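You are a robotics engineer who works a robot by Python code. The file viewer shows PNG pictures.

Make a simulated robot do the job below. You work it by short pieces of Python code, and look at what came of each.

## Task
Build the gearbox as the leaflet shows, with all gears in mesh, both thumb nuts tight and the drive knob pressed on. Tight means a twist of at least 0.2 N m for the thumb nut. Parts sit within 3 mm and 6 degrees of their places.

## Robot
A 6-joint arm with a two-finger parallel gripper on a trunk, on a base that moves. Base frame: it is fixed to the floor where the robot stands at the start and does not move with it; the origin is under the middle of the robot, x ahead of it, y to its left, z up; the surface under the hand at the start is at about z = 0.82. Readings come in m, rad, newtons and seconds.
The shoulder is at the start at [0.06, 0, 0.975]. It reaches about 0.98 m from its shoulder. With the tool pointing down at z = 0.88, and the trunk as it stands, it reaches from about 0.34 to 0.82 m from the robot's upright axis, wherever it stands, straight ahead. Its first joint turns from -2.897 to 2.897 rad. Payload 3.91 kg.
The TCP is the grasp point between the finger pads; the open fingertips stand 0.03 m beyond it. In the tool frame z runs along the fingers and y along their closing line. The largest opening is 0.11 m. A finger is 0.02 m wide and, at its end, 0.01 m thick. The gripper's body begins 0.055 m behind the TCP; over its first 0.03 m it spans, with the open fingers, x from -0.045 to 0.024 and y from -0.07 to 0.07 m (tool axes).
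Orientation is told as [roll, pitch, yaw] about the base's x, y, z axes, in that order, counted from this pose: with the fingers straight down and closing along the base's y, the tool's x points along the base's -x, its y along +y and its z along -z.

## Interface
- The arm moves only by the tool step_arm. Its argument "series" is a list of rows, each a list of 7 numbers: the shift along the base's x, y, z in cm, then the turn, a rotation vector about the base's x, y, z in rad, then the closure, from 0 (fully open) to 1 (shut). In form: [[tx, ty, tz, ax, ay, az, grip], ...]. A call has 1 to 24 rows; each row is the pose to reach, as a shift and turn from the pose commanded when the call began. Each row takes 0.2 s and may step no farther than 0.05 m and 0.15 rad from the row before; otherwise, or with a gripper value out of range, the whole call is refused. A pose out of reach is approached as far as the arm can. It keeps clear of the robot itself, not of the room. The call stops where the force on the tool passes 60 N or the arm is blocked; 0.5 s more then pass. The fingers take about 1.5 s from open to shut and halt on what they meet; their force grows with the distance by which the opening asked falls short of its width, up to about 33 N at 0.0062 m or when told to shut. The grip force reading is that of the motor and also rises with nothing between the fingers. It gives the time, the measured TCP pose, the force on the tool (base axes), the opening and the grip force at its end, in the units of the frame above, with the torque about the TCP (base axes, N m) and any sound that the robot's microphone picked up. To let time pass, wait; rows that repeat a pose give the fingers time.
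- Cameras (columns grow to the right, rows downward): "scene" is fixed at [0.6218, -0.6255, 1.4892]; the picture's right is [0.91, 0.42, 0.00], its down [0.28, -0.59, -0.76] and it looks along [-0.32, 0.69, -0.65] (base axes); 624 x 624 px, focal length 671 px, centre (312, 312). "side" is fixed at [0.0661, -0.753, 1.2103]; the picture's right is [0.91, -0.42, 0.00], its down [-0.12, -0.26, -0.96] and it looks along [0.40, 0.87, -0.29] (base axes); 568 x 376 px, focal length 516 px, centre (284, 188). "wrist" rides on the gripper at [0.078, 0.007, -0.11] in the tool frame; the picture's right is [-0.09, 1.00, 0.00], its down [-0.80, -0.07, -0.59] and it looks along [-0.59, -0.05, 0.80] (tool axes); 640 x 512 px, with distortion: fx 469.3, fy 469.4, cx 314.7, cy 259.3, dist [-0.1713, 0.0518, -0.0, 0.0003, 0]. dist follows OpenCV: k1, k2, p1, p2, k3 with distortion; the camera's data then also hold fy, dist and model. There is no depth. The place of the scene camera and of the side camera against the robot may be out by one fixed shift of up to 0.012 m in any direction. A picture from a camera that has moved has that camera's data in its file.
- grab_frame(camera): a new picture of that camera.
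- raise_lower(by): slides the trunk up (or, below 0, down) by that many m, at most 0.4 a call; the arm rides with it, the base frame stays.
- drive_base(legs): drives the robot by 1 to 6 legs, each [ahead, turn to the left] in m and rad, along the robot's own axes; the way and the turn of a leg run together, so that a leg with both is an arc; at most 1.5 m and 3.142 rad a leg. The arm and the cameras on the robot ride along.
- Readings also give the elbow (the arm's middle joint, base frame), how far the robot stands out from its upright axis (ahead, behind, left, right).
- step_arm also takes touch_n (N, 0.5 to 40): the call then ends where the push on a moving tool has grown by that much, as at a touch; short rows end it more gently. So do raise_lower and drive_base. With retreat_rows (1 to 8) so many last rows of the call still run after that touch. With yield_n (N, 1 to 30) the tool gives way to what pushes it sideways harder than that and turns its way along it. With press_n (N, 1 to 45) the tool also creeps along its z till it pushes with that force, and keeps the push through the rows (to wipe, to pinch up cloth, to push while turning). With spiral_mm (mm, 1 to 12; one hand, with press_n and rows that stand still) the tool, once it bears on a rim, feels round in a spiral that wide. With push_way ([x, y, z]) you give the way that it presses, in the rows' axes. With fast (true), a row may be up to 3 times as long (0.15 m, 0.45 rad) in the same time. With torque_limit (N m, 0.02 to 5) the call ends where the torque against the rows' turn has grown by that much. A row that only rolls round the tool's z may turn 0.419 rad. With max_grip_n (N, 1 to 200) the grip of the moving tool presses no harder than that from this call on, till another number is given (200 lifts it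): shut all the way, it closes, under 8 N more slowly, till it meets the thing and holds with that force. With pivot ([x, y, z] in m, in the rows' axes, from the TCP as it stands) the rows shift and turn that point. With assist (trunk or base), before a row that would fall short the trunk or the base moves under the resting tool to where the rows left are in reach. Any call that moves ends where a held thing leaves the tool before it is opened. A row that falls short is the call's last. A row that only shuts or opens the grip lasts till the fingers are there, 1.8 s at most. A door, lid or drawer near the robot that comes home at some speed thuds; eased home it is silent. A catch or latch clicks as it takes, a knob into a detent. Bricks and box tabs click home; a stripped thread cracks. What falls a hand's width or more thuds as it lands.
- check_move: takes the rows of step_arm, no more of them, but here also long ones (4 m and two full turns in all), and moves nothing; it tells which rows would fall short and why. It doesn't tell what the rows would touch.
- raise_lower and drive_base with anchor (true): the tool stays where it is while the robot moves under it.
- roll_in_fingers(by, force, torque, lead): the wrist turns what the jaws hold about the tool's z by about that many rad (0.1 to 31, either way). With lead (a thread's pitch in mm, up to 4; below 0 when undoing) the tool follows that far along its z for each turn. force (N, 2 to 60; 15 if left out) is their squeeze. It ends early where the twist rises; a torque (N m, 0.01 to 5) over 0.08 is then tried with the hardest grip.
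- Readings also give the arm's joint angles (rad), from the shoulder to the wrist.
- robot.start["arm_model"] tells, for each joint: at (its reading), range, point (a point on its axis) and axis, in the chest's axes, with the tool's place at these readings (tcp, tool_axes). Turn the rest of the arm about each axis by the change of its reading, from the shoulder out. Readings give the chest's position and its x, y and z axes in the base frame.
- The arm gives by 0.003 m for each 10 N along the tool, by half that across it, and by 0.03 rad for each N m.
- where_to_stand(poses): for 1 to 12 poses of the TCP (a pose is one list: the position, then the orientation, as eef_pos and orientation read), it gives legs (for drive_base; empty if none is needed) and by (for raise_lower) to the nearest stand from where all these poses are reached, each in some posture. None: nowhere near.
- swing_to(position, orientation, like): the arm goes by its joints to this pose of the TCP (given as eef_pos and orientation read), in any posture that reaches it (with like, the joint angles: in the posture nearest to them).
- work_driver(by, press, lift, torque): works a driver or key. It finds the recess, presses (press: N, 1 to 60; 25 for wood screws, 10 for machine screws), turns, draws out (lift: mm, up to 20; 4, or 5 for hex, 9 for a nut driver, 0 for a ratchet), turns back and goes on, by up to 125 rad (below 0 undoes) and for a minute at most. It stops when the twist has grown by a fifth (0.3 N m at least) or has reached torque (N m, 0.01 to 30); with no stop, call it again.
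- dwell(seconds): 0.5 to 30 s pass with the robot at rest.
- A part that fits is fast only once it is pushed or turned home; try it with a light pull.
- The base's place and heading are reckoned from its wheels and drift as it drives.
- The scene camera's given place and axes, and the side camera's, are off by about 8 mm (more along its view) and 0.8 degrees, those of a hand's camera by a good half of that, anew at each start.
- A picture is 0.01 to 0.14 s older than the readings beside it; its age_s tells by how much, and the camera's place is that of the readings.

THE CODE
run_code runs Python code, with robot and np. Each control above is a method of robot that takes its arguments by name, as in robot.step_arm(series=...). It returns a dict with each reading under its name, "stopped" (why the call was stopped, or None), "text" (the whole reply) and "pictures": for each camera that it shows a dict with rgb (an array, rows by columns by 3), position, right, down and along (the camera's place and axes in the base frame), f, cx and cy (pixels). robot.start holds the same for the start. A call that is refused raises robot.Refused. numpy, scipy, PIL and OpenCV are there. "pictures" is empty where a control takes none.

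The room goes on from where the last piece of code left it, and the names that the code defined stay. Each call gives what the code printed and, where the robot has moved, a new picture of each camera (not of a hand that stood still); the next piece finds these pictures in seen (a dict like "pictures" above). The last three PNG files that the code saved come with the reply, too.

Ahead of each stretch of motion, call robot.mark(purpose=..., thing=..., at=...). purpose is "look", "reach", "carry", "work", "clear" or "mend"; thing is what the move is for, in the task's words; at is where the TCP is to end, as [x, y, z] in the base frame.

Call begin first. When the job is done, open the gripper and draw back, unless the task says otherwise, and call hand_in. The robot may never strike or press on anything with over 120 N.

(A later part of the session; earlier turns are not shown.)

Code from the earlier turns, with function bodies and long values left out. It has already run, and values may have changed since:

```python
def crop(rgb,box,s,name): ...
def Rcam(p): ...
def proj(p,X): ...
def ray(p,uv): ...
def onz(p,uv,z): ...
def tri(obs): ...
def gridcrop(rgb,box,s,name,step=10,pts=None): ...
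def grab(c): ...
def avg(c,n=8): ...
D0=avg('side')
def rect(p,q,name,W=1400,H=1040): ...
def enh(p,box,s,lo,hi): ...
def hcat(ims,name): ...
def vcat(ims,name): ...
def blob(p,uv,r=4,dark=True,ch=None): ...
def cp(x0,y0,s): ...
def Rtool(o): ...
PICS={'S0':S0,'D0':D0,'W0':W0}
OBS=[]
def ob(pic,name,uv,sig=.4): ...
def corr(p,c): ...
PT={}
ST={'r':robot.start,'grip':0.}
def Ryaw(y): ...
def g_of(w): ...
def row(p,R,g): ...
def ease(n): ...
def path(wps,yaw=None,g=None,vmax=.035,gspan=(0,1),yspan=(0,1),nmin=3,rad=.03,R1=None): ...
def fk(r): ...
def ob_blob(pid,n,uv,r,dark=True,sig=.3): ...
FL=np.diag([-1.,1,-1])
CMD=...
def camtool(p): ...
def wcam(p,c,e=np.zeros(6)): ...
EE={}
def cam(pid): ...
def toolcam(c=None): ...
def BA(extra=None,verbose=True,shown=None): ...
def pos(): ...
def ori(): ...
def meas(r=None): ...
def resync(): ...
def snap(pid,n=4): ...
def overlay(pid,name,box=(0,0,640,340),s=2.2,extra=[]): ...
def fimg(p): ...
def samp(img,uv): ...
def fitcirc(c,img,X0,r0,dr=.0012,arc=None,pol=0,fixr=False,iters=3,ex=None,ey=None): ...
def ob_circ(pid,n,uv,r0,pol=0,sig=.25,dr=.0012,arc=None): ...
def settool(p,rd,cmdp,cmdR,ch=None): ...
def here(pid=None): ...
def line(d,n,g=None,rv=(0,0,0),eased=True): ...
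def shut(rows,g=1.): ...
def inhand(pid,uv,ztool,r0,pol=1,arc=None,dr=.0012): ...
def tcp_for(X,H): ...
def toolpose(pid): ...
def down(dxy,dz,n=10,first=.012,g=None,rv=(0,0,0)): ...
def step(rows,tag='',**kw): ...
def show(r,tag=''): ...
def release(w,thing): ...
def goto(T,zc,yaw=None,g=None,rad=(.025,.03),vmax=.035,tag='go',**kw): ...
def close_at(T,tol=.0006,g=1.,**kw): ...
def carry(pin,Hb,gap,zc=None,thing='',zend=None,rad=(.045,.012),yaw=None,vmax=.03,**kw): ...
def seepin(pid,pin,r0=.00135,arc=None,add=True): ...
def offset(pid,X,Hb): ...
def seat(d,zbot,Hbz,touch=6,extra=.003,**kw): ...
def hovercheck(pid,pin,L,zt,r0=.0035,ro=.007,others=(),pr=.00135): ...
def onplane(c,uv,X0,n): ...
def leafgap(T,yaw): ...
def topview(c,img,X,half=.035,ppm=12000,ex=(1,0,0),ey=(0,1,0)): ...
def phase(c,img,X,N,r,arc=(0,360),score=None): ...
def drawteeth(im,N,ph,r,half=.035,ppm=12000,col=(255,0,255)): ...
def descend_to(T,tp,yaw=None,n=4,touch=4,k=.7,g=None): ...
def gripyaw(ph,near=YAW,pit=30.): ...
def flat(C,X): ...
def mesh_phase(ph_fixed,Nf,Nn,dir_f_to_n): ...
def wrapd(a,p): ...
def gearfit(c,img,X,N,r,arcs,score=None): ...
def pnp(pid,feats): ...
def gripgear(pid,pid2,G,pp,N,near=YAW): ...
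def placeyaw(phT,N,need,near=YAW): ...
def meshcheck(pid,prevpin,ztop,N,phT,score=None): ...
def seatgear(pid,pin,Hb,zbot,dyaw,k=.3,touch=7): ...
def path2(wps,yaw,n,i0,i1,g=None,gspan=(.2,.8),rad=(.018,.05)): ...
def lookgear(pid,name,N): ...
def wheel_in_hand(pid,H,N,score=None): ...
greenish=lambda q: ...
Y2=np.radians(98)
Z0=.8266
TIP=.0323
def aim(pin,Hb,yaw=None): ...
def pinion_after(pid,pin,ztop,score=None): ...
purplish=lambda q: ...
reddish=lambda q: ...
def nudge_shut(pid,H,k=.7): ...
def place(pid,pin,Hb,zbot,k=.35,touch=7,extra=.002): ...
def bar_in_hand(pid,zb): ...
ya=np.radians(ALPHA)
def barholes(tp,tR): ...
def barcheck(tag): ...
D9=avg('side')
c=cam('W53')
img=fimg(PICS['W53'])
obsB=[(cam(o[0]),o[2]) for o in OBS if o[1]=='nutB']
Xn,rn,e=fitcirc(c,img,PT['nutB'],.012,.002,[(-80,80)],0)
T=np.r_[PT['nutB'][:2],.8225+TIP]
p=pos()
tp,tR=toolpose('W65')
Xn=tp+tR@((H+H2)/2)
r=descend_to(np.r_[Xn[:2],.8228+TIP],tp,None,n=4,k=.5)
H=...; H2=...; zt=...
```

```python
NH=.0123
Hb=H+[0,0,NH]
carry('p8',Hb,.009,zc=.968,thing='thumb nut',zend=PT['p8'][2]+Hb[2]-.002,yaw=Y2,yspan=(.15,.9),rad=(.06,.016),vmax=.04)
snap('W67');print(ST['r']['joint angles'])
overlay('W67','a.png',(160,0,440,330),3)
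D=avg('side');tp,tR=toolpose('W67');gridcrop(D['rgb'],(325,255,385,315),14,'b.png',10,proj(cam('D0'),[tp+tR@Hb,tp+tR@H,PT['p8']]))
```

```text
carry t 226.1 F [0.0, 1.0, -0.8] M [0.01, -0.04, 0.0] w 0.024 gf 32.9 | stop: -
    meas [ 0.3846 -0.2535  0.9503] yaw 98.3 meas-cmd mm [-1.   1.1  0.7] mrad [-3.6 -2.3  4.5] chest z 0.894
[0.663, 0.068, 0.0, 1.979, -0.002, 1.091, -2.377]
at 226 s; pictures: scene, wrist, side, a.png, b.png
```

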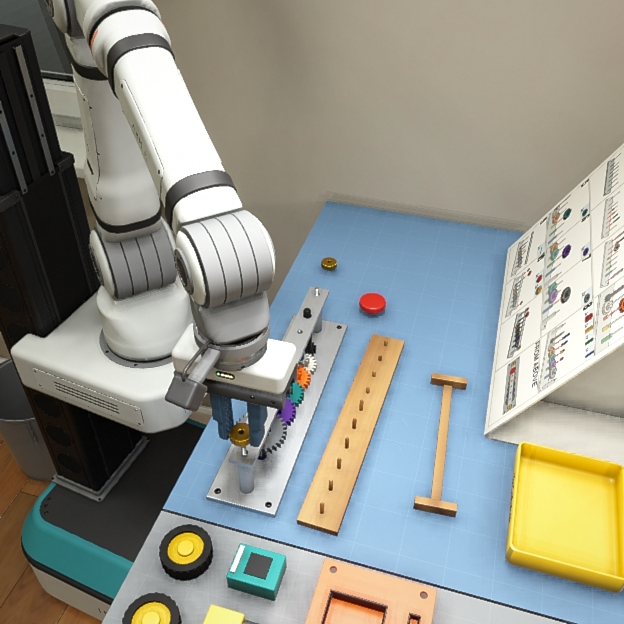

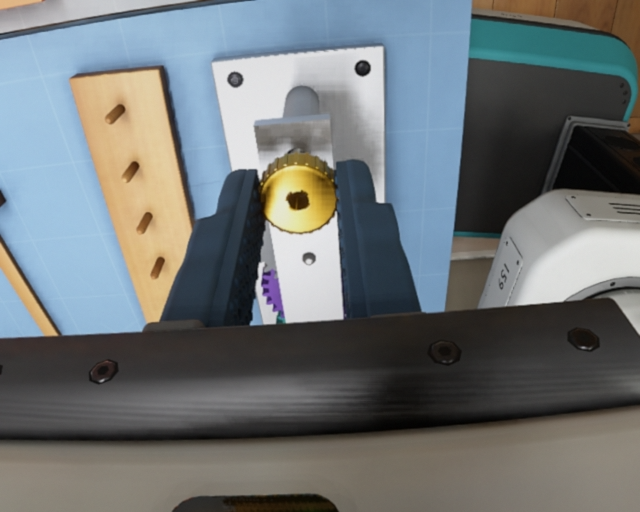

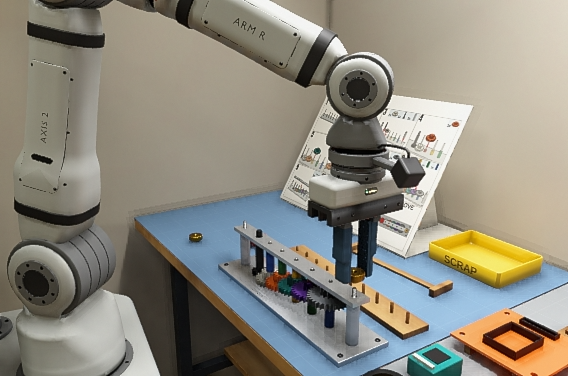

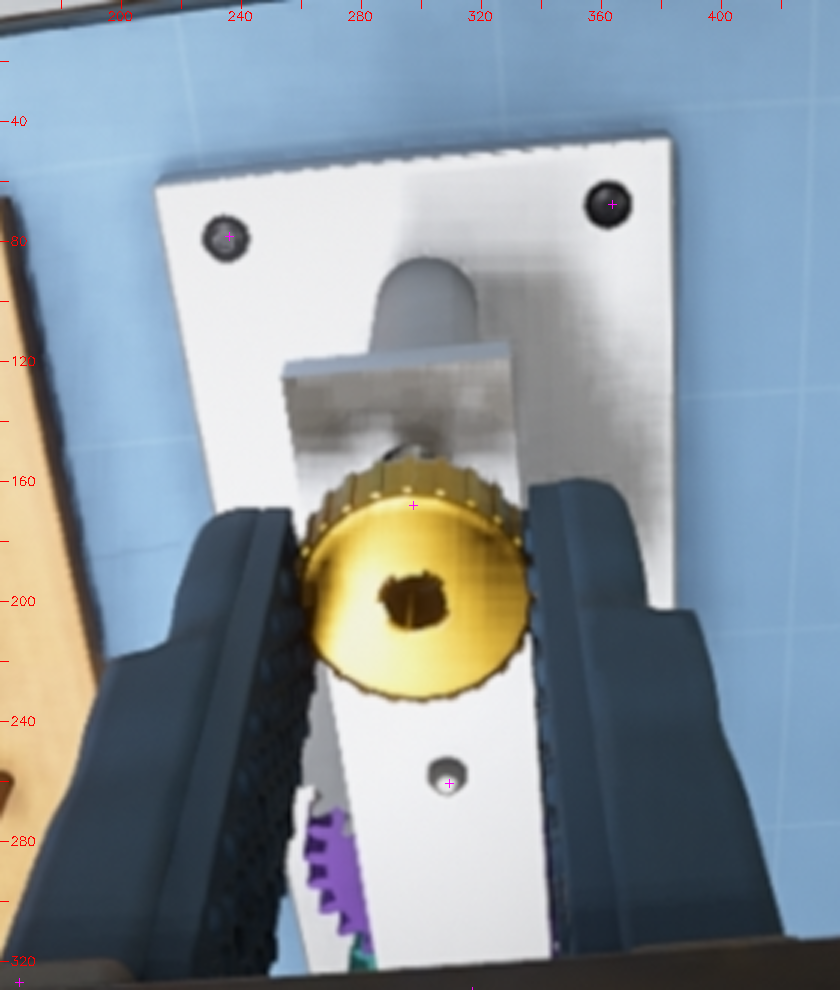

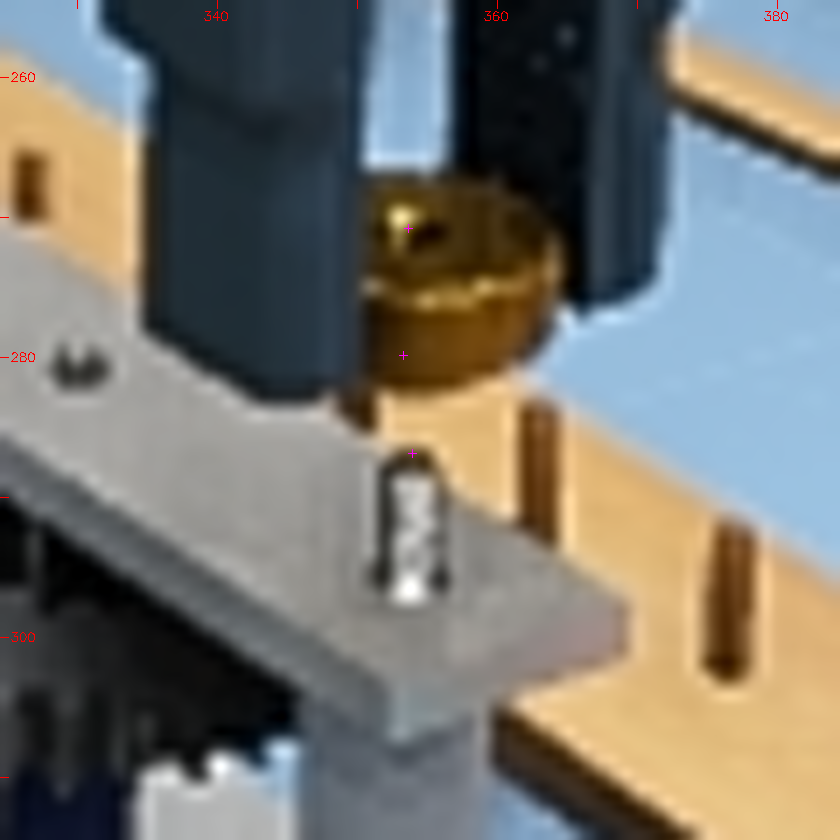

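```python
pnp('W67',[('sC',.0038,1),('sD',.0038,1)])
d1=offset('W67',PT['p8'],Hb);d2=aim('p8',Hb)+np.r_[EE['W67'][:2]*.7,0];dd=.5*d1[:2]+.5*d2[:2]
rows=[[-dd[0]*100*min(1,i/2),-dd[1]*100*min(1,i/2),-.2*i,0,0,0,1.] for i in range(1,10)]
step(rows,'down',touch_n=3)
snap('W68');pnp('W68',[('sC',.0038,1),('sD',.0038,1)]);d1=offset('W68',PT['p8'],Hb)
D=avg('side');tp,tR=toolpose('W68');gridcrop(D['rgb'],(325,255,385,315),14,'b.png',10,proj(cam('D0'),[tp+tR@Hb,tp+tR@H,PT['p8']]))
```

```text
W67 pnp [-0.45 -0.24 -0.02 -0.21  0.52 -0.72] res [[0.1, 0.3], [-0.0, -0.3]]
part-pin mm [-1.24  0.59  9.44]
cmd-want mm [0.  0.2]
down t 227.6 F [0.2, -0.2, 0.9] M [0.01, 0.0, -0.02] w 0.024 gf 32.9 | stop: stopped in row 5: the force on the tool changed by as much as was asked; the commanded pose now lies on the row's line, as far along as the tool got
    meas [ 0.3874 -0.2553  0.9416] yaw 98.0 meas-cmd mm [ 1.1 -0.3  0. ] mrad [ 0.  -0.8  0.5] chest z 0.894
W68 pnp [-0.33 -0.53 -0.13 -0.37  0.38 -0.48] res [[0.0, 0.1], [0.0, -0.2]]
part-pin mm [ 1.34 -1.22  0.8 ]
at 228 s; pictures: scene, wrist, side, b.png
```

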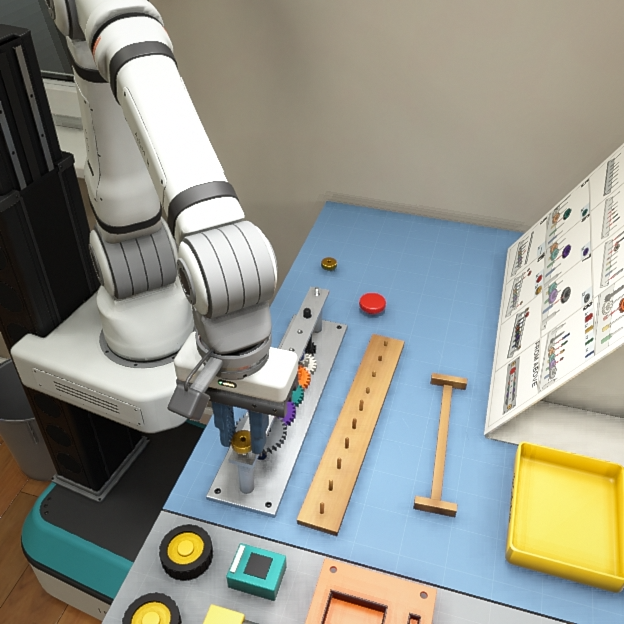

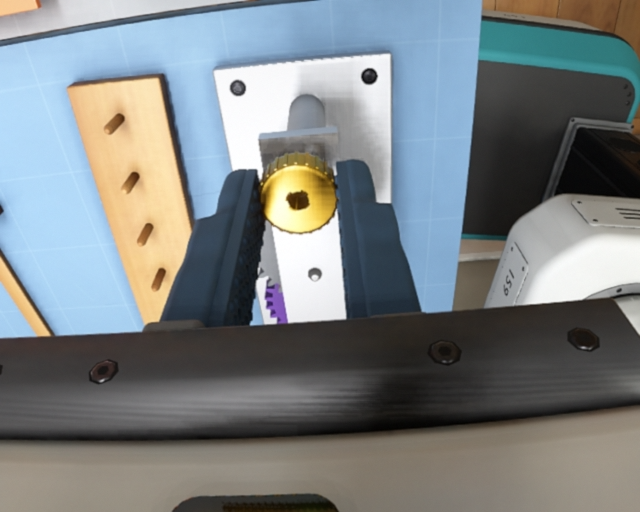

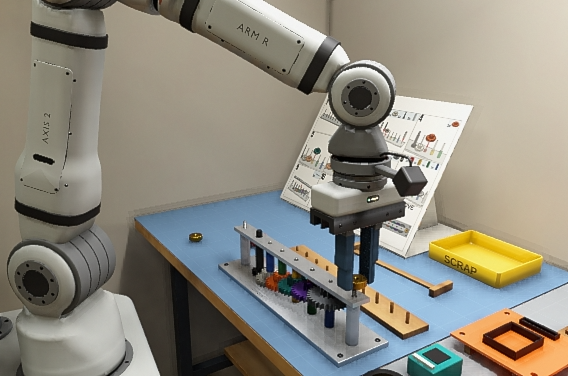

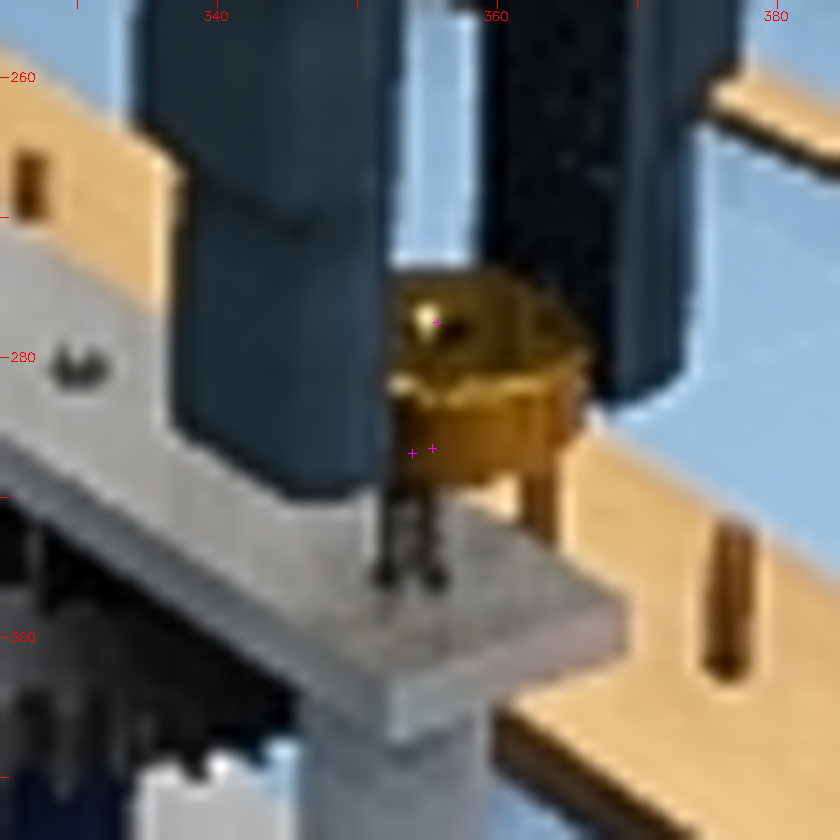

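```python
def pstep(rows,tag,**kw):
    p0=CMD['p'].copy();r=step(rows,tag,**kw)
    CMD['p'][:2]=p0[:2]+np.array(rows[-1][:2])/100 if 'pivot' not in kw else CMD['p'][:2]
    return r
rows=[[-.04,.05,0,0,0,0,1.],[-.08,.10,0,0,0,0,1.],[-.08,.10,0,0,0,0,1.]]
pstep(rows,'centre',press_n=3)
snap('W69');pnp('W69',[('sC',.0038,1),('sD',.0038,1)]);d1=offset('W69',PT['p8'],Hb)
```

```text
centre t 228.5 F [-0.4, 1.1, 0.0] M [0.03, -0.03, -0.03] w 0.024 gf 32.9 | stop: -
    meas [ 0.3853 -0.2552  0.9404] yaw 98.0 meas-cmd mm [0. 0. 0.] mrad [-1.3 -2.4 -0.9] chest z 0.894
W69 pnp [-0.14 -0.3  -0.19 -0.22  0.21 -0.36] res [[-0.0, 0.1], [0.1, -0.2]]
part-pin mm [-0.29 -0.41 -0.42]
at 229 s; pictures: scene, wrist, side
```

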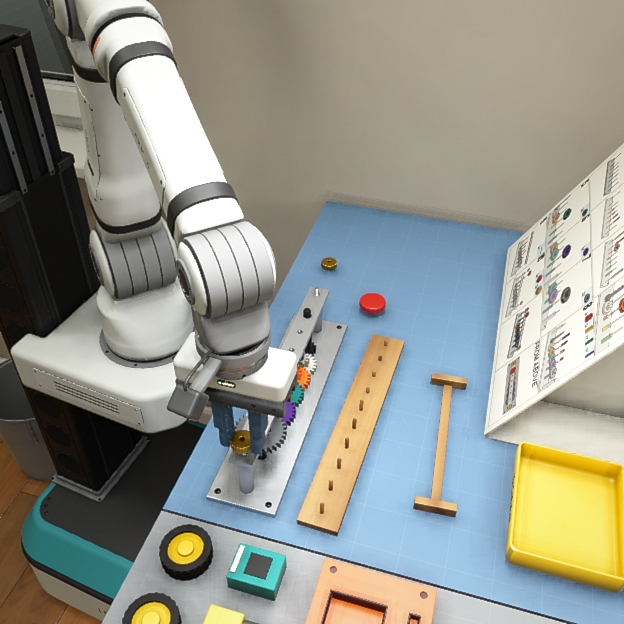

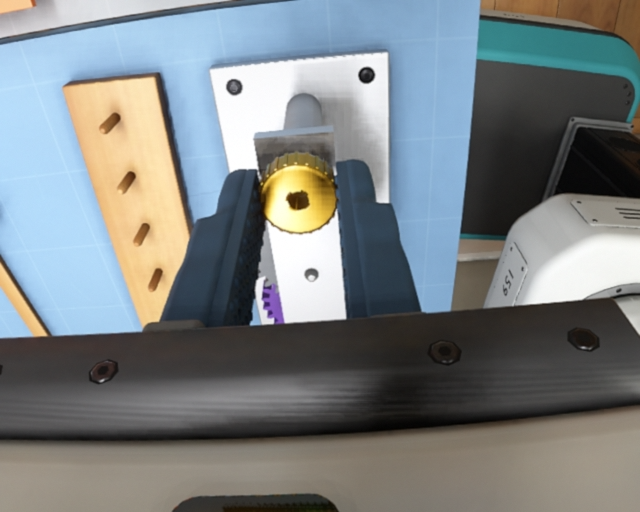

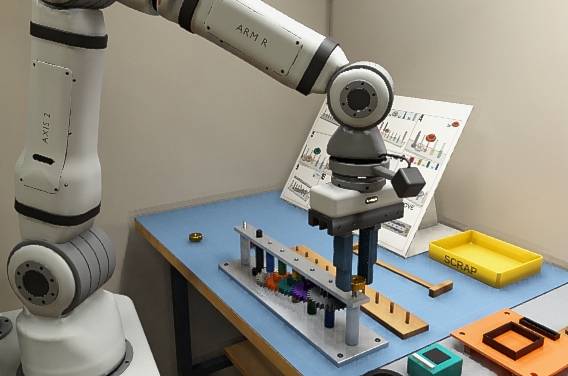

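```python
robot.mark(purpose='work',thing='thumb nut',at=[*PT['p8'][:2],Z0+.067+Hb[2]])
def start_thread(H,ang,n=15,press=4):
    piv=CMD['R'].as_matrix()@FL@np.array([H[0],H[1],0]);p0=CMD['p'].copy();R0=CMD['R'];z0=meas()[0][2];q0=ST['r']['joint angles'][6]
    w=np.r_[.4,.75,np.ones(n-4),.75,.4];f=np.cumsum(w)/w.sum()
    rows=[[0,0,0,0,0,0,1.]]+[[0,0,0,0,0,-ang*k,1.] for k in f]
    r=robot.step_arm(series=rows,press_n=press,torque_limit=.12,pivot=[float(v) for v in piv]);ST['r']=r;show(r,'turn')
    a=r['joint angles'][6]-q0 if r['stopped'] else ang
    Rz=Ryaw(-a);CMD['R']=Rz*R0;CMD['p']=p0+piv-Rz.apply(piv);m=meas()[0];CMD['p'][2]=m[2];ST['yaw']=ori()[2]
    print('turned',round(a,2),'meas',m,'sank mm',round((z0-m[2])*1000,2),'xy err',((m-CMD['p'])*1000).round(1),'J7',r['joint angles'][6])
    return r
r=start_thread(H,5.1)
D=avg('side');gridcrop(D['rgb'],(325,255,385,315),14,'b.png',10)
```

```text
turn t 232.4 F [-0.4, -0.1, 4.4] M [0.0, 0.05, 0.03] w 0.024 gf 32.9 | stop: -
turned 5.1 meas [ 0.385  -0.2548  0.9325] sank mm 7.93 xy err [ 0.1 -0.1  0. ] J7 2.726
at 232 s; pictures: scene, wrist, side, b.png
```

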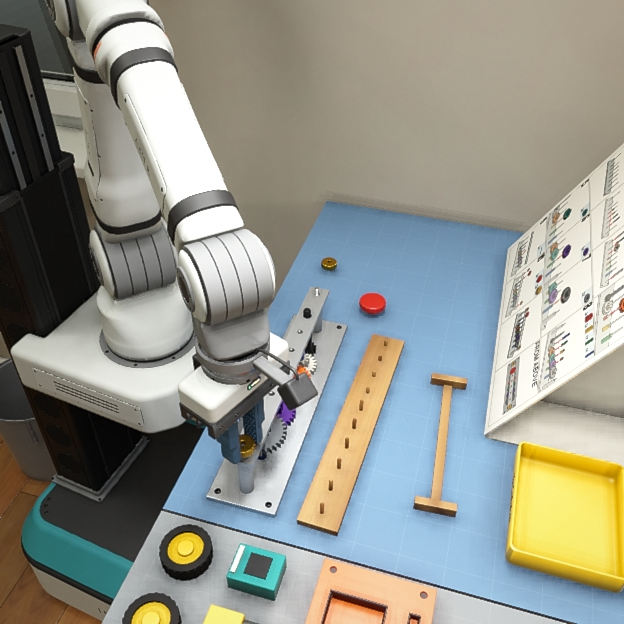

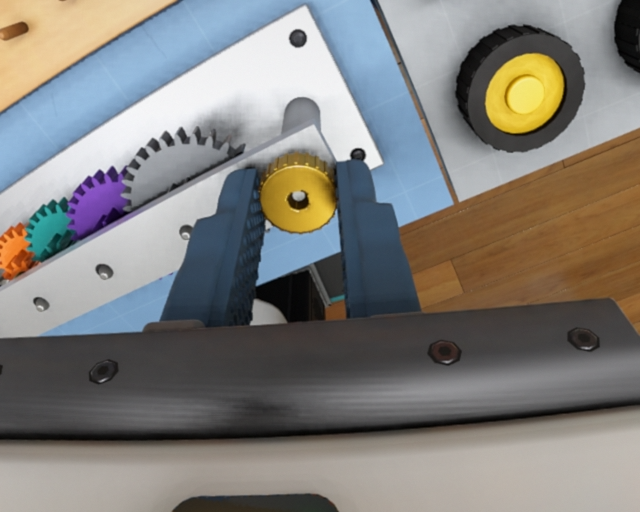

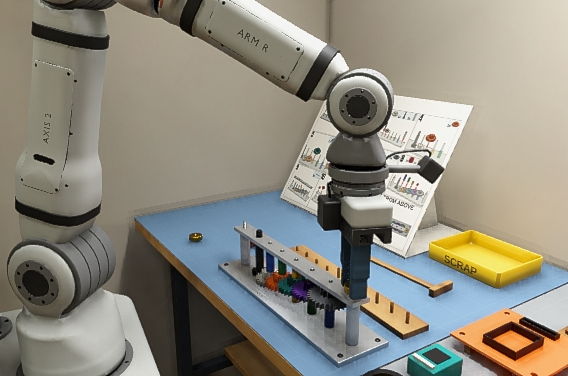

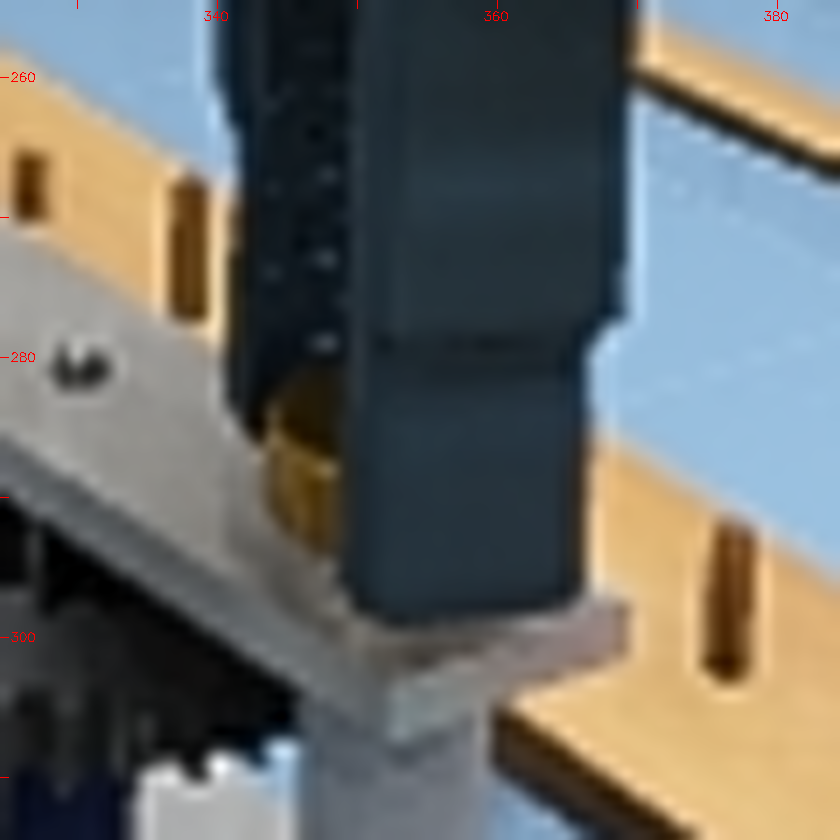

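```python
def unwind(pin,ang,w=.033):
    d=PT[pin][:2]+np.array([.0001,.0002])-pos()[:2];n=int(np.ceil(ang/.38))+1
    ww=np.r_[.6,np.ones(n-2),.6];f=np.cumsum(ww)/ww.sum();g=g_of(w)
    rows=[[0,0,0,0,0,0,g],[d[0]*100,d[1]*100,0,0,0,0,g]]+[[d[0]*100,d[1]*100,0,0,0,ang*k,g] for k in f]
    r=step(rows,'back');ST['yaw']=ori()[2];print('J7',r['joint angles'][6]);return r
unwind('p8',4.2)
snap('W70');z70=meas()[0][2]
Hn=inhand('W70',None,zt,.0127,pol=0,arc=[(100,260)],dr=.002)
r=robot.roll_in_fingers(by=31,force=15,torque=.3,lead=1.25);ST['r']=r;print(r['text'])
```

```text
back t 236.1 F [0.1, 0.1, -0.5] M [0.02, 0.02, 0.02] w 0.033 gf 0.0 | stop: -
    meas [ 0.3863 -0.2558  0.9305] yaw 46.5 meas-cmd mm [ 0.4 -0.5 -2. ] mrad [1.2 1.4 1.2] chest z 0.894
J7 -1.477
inhand [-1.01  0.29 22.37] r 12.63 err 0.07
time_s: 296.2
eef_pos: [0.3859, -0.2553, 0.927]
orientation: [-0.009, -0.002, 3.069]
contact_force: [0.5, -0.1, 0.3]
mean force: [-0.1, -0.22, 0.02]
moment: [0.0, -0.02, 0.03]
width: 0.0385
gripper_force: 0.1
joint angles: [0.668, 0.101, 0.0, 2.005, 0.009, 1.04, 2.543]
elbow: [0.1197, -0.0499, 1.2897]
trunk travel left (down, up): [-0.32, 0.29]
robot x, y, heading: [-0.0007, -0.002, -0.0]
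stands out: [0.489, 0.26, 0.263, 0.314]
chest position: [-0.0004, -0.0006, 0.894]
chest axes: [[1.0, 0.0001, -0.0001], [-0.0001, 1.0, 0.0], [0.0001, 0.0, 1.0]]
fingers rolled: 19.722
strokes: 7
at 296 s; pictures: scene, wrist, side
```

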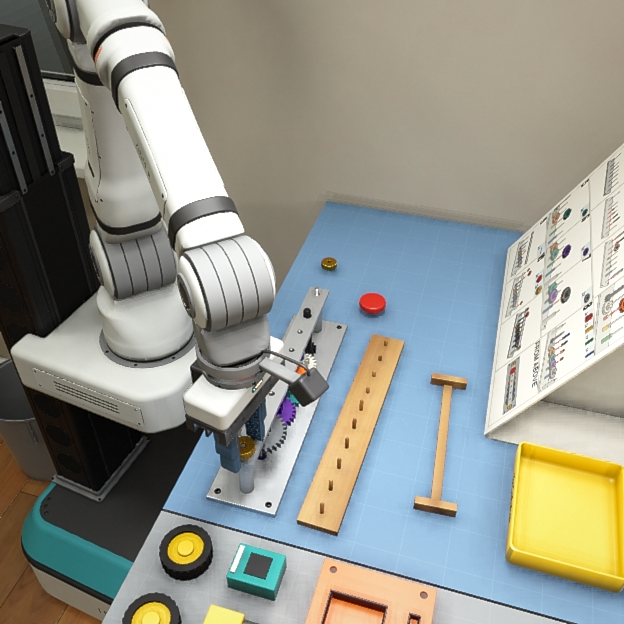

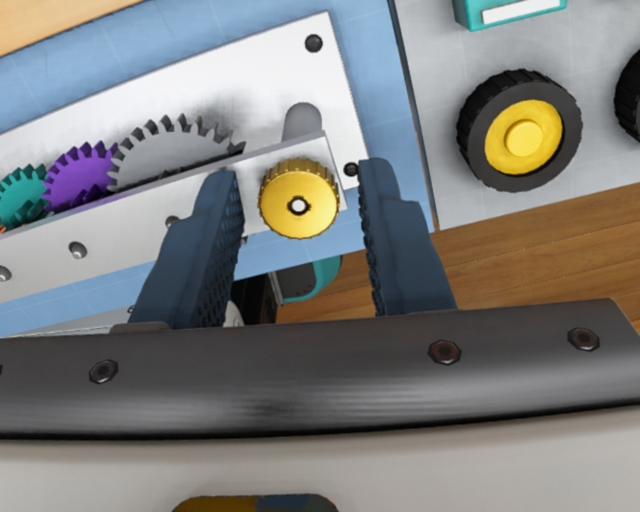

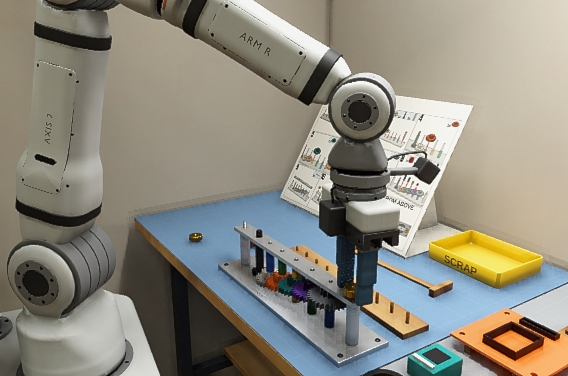

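```python
print(r['stopped'],[k for k in r if k not in robot.start])
m,mR=meas();CMD['p']=np.r_[pos()[:2],m[2]];CMD['R']=Ryaw(mR.as_euler('xyz')[2]);ST['yaw']=ori()[2];ST['grip']=g_of(.0385)
def nut_height(pid,pin):
    c=cam(pid);img=fimg(PICS[pid]);a0=np.degrees(ST['yaw'])+180 if 'yaw' not in PICS[pid] else PICS[pid]['yaw']+180
    X,r_,e=fitcirc(c,img,PT[pin]+[0,0,.002],.0127,.002,[(a0+95,a0+265)],0)
    X,r_,e=fitcirc(c,img,X,.0127,.001,[(a0+95,a0+265)],0)
    d=ray(c,proj(c,X)[0]);o=c['position'];t=np.dot(PT[pin][:2]-o[:2],d[:2])/np.dot(d[:2],d[:2]);Q=o+d*t
    print(pid,'nut top z',round(Q[2],4),'side miss',((Q-PT[pin])[:2]*1000).round(2),'r',round(r_*1000,2),round(e*1000,2));return Q[2]
snap('W71');pnp('W71',[('sD',.0038,1),('p6',.00135,-1)]);nut_height('W71','p8')
PICS['W70']['yaw']=46.5;pnp('W70',[('sD',.0038,1),('sC',.0038,1),('p7',.00135,-1)]);nut_height('W70','p8')
cD=cam('D0');D=avg('side')
# bar top from its corners in the side view
for uv in[(325+395/14-.5,255+680/14-.5),(325+628/14-.5,255+605/14-.5)]:
    print([ (z,((onz(cD,uv,z)-PT['p8'])[:2]@np.array([[np.cos(ya),-np.sin(ya)],[np.sin(ya),np.cos(ya)]])*1000).round(1).tolist()) for z in(.893,.894,.895)])
gridcrop(D['rgb'],(325,260,385,315),14,'b.png',10,proj(cD,[np.r_[PT['p8'][:2],z] for z in(.894,.906)]))
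gridcrop(PICS['W71']['rgb'],(220,110,380,270),5,'a.png',10,proj(cam('W71'),[PT['p8']]))
```

```text
None ['mean force', 'fingers rolled', 'strokes']
W71 pnp [-0.02 -0.31 -0.19 -0.23  0.03 -0.07] res [[0.0, 0.0], [0.0, -0.0]]
W71 nut top z 0.906 side miss [0.17 0.69] r 12.33 0.08
W70 pnp [-0.04 -0.04 -0.28  1.08  2.29 -1.65] res [[0.2, 0.1], [0.6, -0.5], [-1.6, 0.2]]
W70 nut top z 0.9096 side miss [ 0.17 -0.21] r 12.75 0.08
[(0.893, [12.7, -12.1]), (0.894, [14.1, -13.3]), (0.895, [15.4, -14.5])]
[(0.893, [13.7, 13.9]), (0.894, [15.0, 12.7]), (0.895, [16.4, 11.4])]
at 296 s; pictures: b.png, a.png
```

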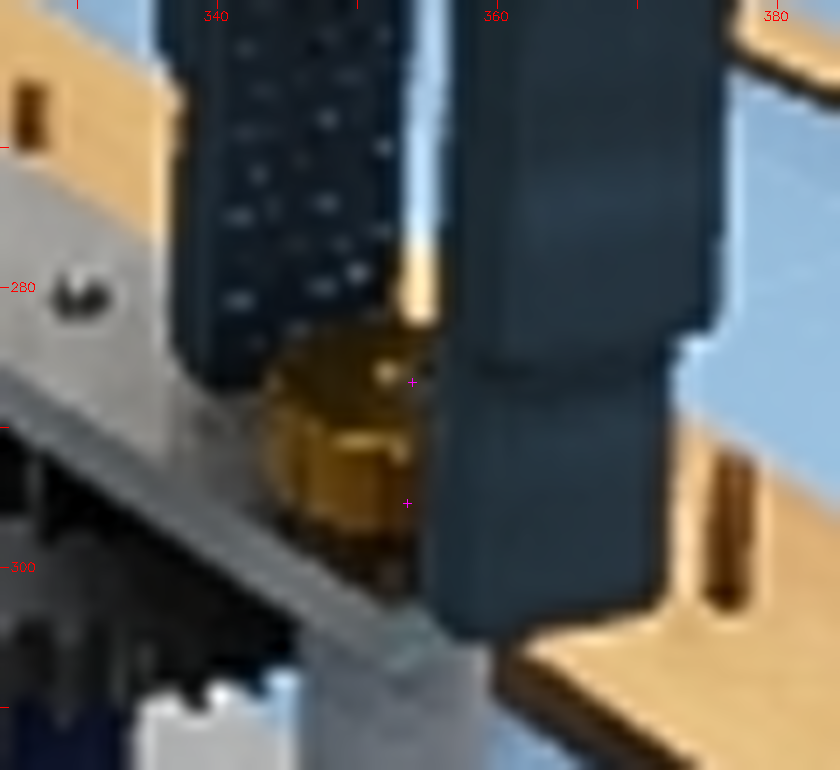

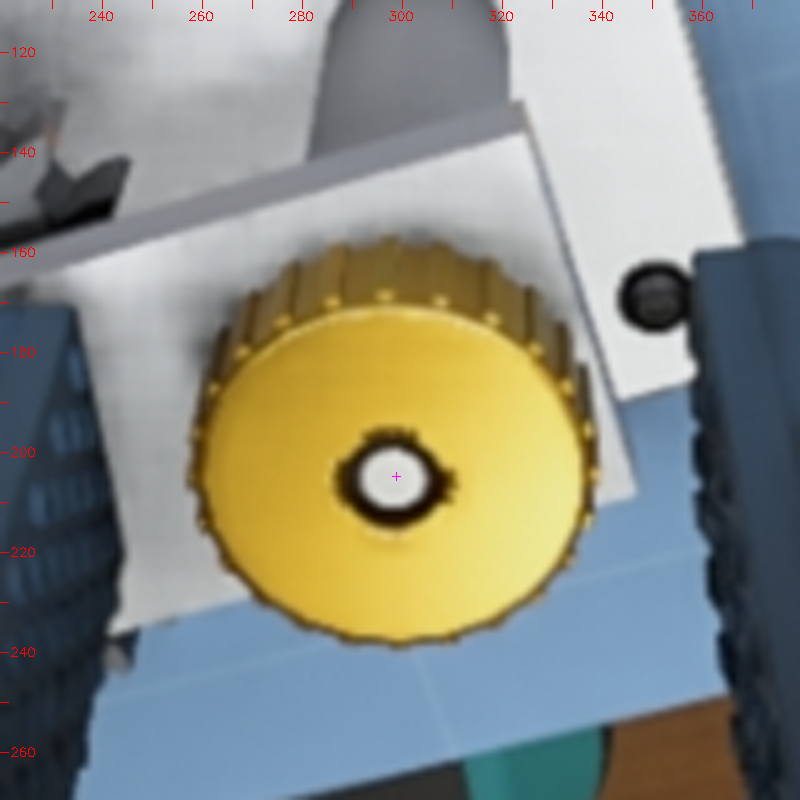

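```python
def unwind(pin,ang,w=.034,dz=0.,opened=False):
    d=PT[pin][:2]+np.array([.0001,.0002])-pos()[:2];n=int(np.ceil(ang/.38))+1
    ww=np.r_[.6,np.ones(n-2),.6];f=np.cumsum(ww)/ww.sum();g=ST['grip'] if opened else g_of(w)
    rows=([] if opened else [[0,0,0,0,0,0,g]])+[[d[0]*100,d[1]*100,dz*100,0,0,0,g]]+[[d[0]*100,d[1]*100,dz*100,0,0,ang*k,g] for k in f]
    r=step(rows,'back');ST['yaw']=ori()[2];print('J7',r['joint angles'][6]);return r
unwind('p8',3.6,dz=.0025,opened=True)
def roll(**kw):
    r=robot.roll_in_fingers(**kw);ST['r']=r;show(r,'roll');m,mR=meas()
    CMD['p']=np.r_[pos()[:2],m[2]];CMD['R']=Ryaw(mR.as_euler('xyz')[2]);ST['yaw']=ori()[2];ST['grip']=g_of(r['width']);print('meas',m,'yaw',np.degrees(ST['yaw']).round(1),'J7',r['joint angles'][6]);return r
r=roll(by=12,force=15,torque=.3,lead=1.0)
```

```text
back t 299.1 F [-0.3, 0.4, -0.6] M [-0.04, 0.03, 0.01] w 0.0385 gf 0.1 | stop: -
    meas [ 0.3849 -0.2546  0.9309] yaw 22.5 meas-cmd mm [-1.   0.7  0.8] mrad [-6.3 -1.5  8.2] chest z 0.894
J7 -1.052
roll t 346.4 F [1.0, -0.1, 0.1] M [-0.03, -0.01, 0.01] w 0.0385 gf 0.1 | stop: the twist at the wrist rose to the torque asked for
    ['mean force: [0.03, -0.14, 0.07]', 'fingers rolled: 11.31', 'strokes: 6', 'stopped: the twist at the wrist rose to the torque asked for']
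meas [ 0.3856 -0.2539  0.9275] yaw -91.0 J7 0.935
at 346 s; pictures: scene, wrist, side
```

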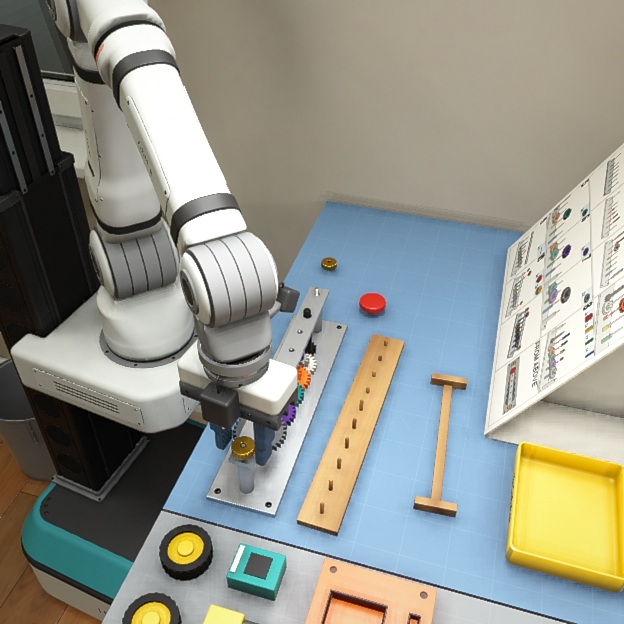

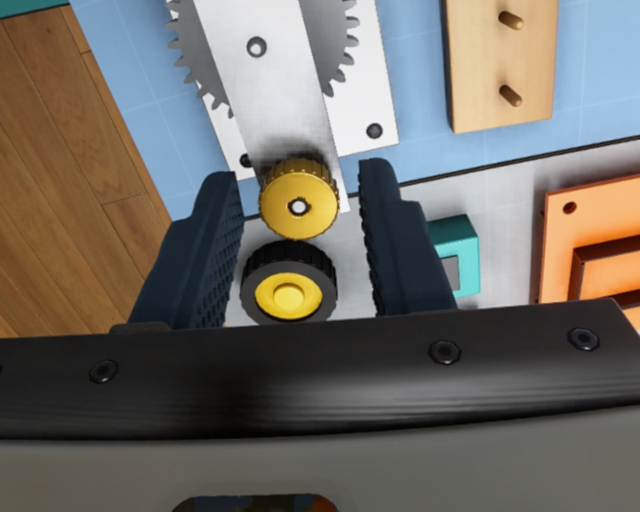

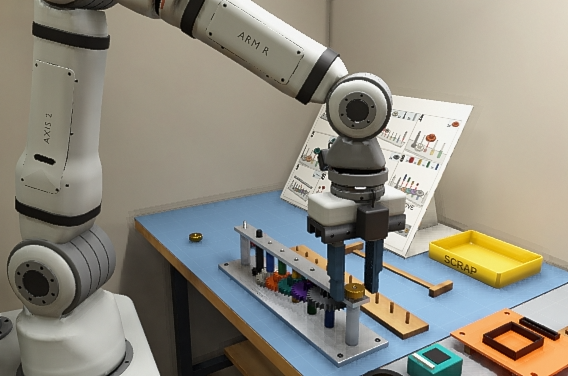

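```python
snap('W72');pnp('W72',[('sD',.0038,1),('p7',.00135,-1),('p8',.002,-1)]);nut_height('W72','p8')
S=avg('scene');D=avg('side');cD=cam('D0');cS=cam('S0')
tp,tR=toolpose('W72');print(tp)
tips=[tp+tR@np.array([sx*.0092,sy*w,TIP]) for sx in(-1,1) for sy in(-1,1) for w in(.019,.029)]
gridcrop(D['rgb'],(325,265,390,315),16,'b.png',10,proj(cD,[np.r_[PT['p8'][:2],z] for z in(.894,.906)]+tips))
u=np.array([np.cos(ya),np.sin(ya),0]);v=np.array([-u[1],u[0],0])
cor=[np.r_[PT['p8'][:2],.8936]+u*.014+v*s*.014 for s in(-1,1)]
gridcrop(S['rgb'],(210,425,280,495),12,'a.png',10,proj(cS,cor+[np.r_[PT['p8'][:2],.906]]))
gridcrop(PICS['W72']['rgb'],(200,20,380,260),4.2,'c.png',10,proj(cam('W72'),[PT['p8'],PT['p7']]+cor+[np.r_[PT['p7'][:2],.8936]+v*s*.014 for s in(-1,0,1)]))
```

```text
W72 pnp [ 0.29 -0.09  0.2  -0.27 -0.01 -0.32] res [[-0.0, 0.1], [0.0, -0.1], [-0.0, 0.1]]
W72 nut top z 0.9055 side miss [-0.46  0.08] r 12.28 0.07
[ 0.3859 -0.2543  0.9277]
at 346 s; pictures: b.png, a.png, c.png
```

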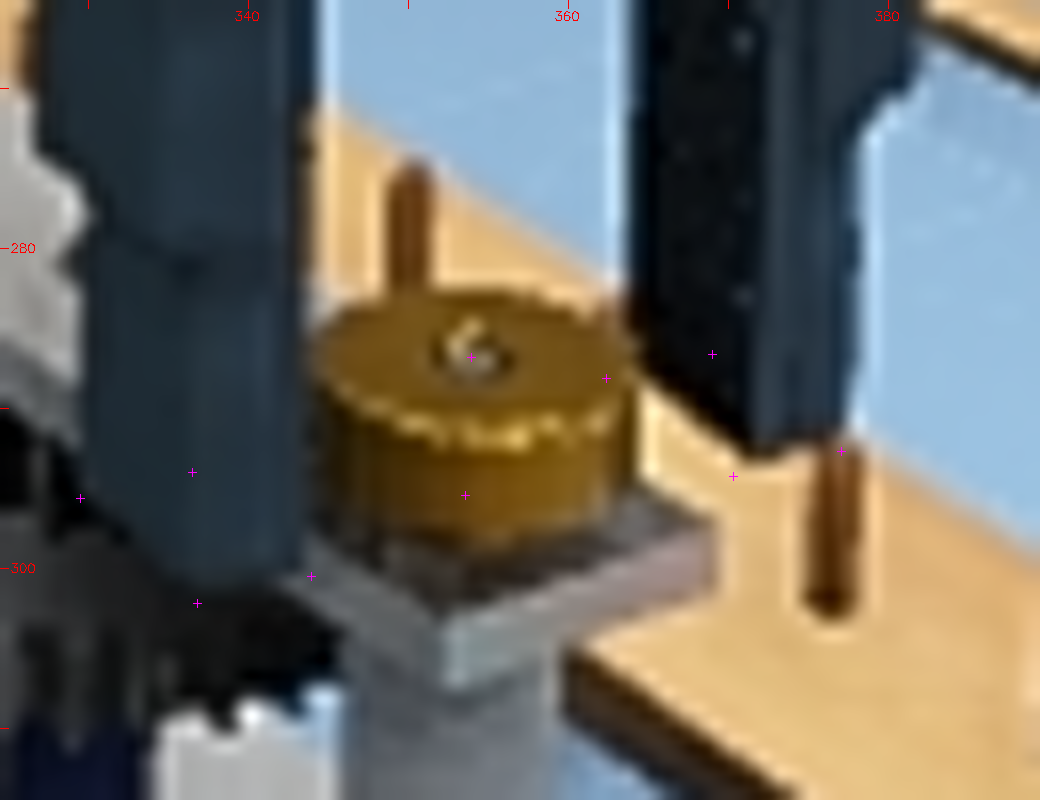

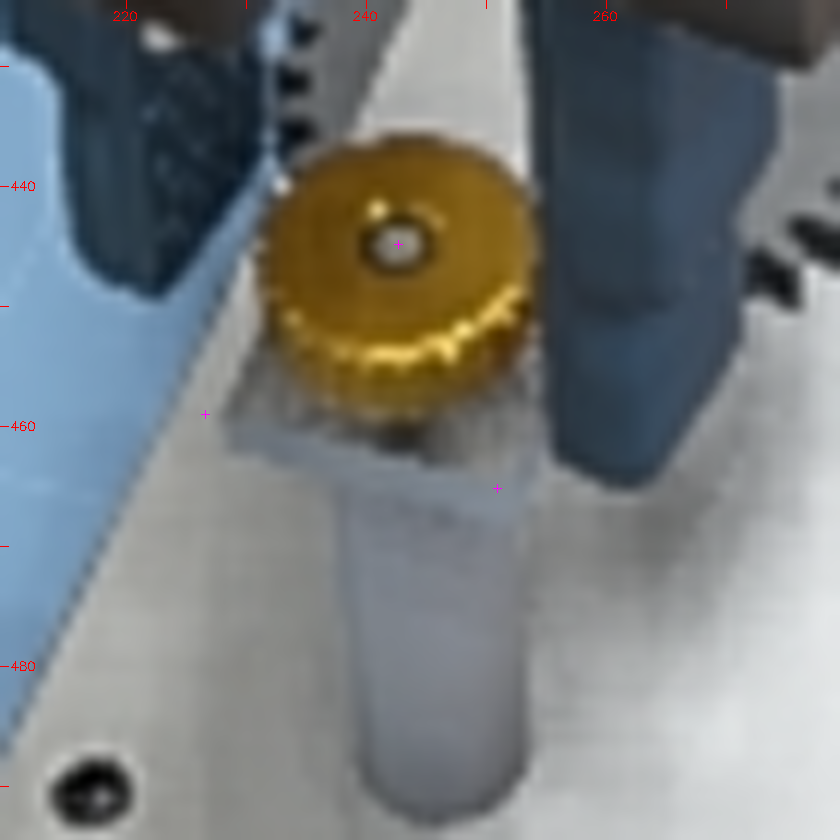

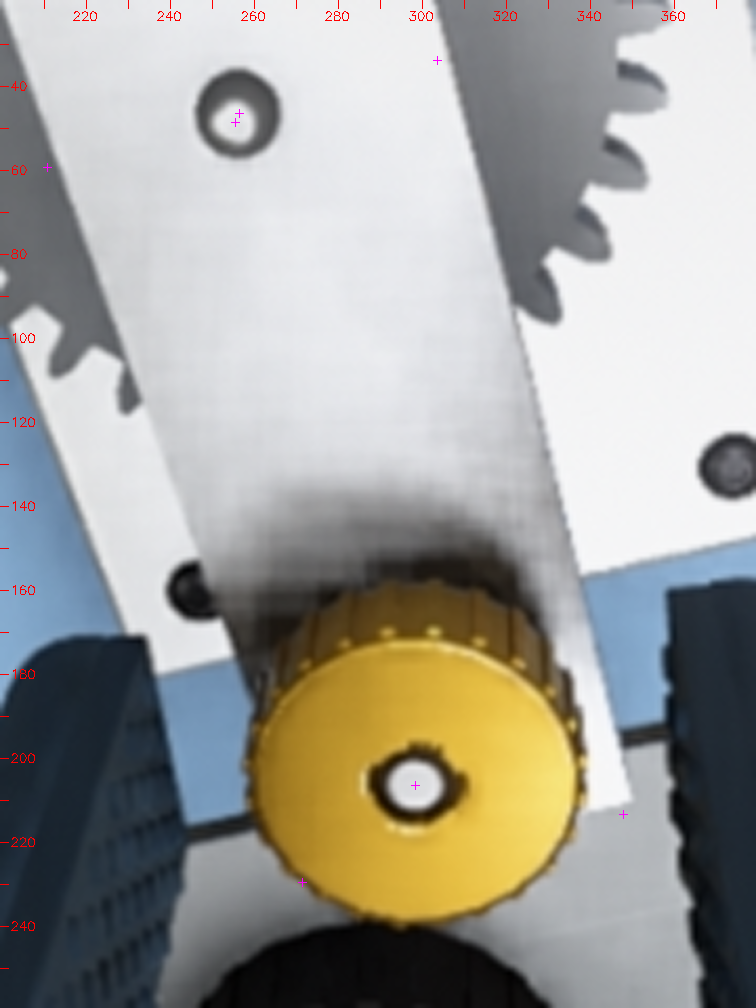

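```python
d=PT['p8'][:2]-tp[:2]
step([[d[0]*50,d[1]*50,.25,0,0,0,ST['grip']],[d[0]*50,d[1]*50,.25,0,0,0,1.]],'grip')
snap('W73');M0=ST['r']['moment'][2];q0=ST['r']['joint angles'][6]
rows=[[0,0,0,0,0,-.004*i,1.] for i in range(1,13)]
r=step(rows,'twist',torque_limit=.26);print('turned',r['joint angles'][6]-q0,'Mz',r['moment'][2],'was',M0)
snap('W74')
hcat([enh(PICS['W73'],(240,140,360,250),5,0,255),enh(PICS['W74'],(240,140,360,250),5,0,255)],'a.png')
```

```text
grip t 347.3 F [-0.5, 0.4, 0.4] M [-0.03, -0.11, 0.0] w 0.0238 gf 33.5 | stop: -
    meas [ 0.3865 -0.254   0.9296] yaw -91.0 meas-cmd mm [ 0.7  1.9 -0.4] mrad [-12.3  -2.   -0. ] chest z 0.894
twist t 349.9 F [0.9, -0.4, 0.0] M [-0.1, -0.03, 0.02] w 0.0236 gf 33.3 | stop: stopped in row 7: the torque grew by the amount asked; the commanded pose is now the measured one
    meas [ 0.3862 -0.2543  0.9296] yaw -91.8 meas-cmd mm [ 0.4  1.6 -0.4] mrad [-10.5  -0.8   6.6] chest z 0.8941
turned 0.010999999999999899 Mz 0.02 was 0.0
at 350 s; pictures: scene, wrist, side, a.png
```

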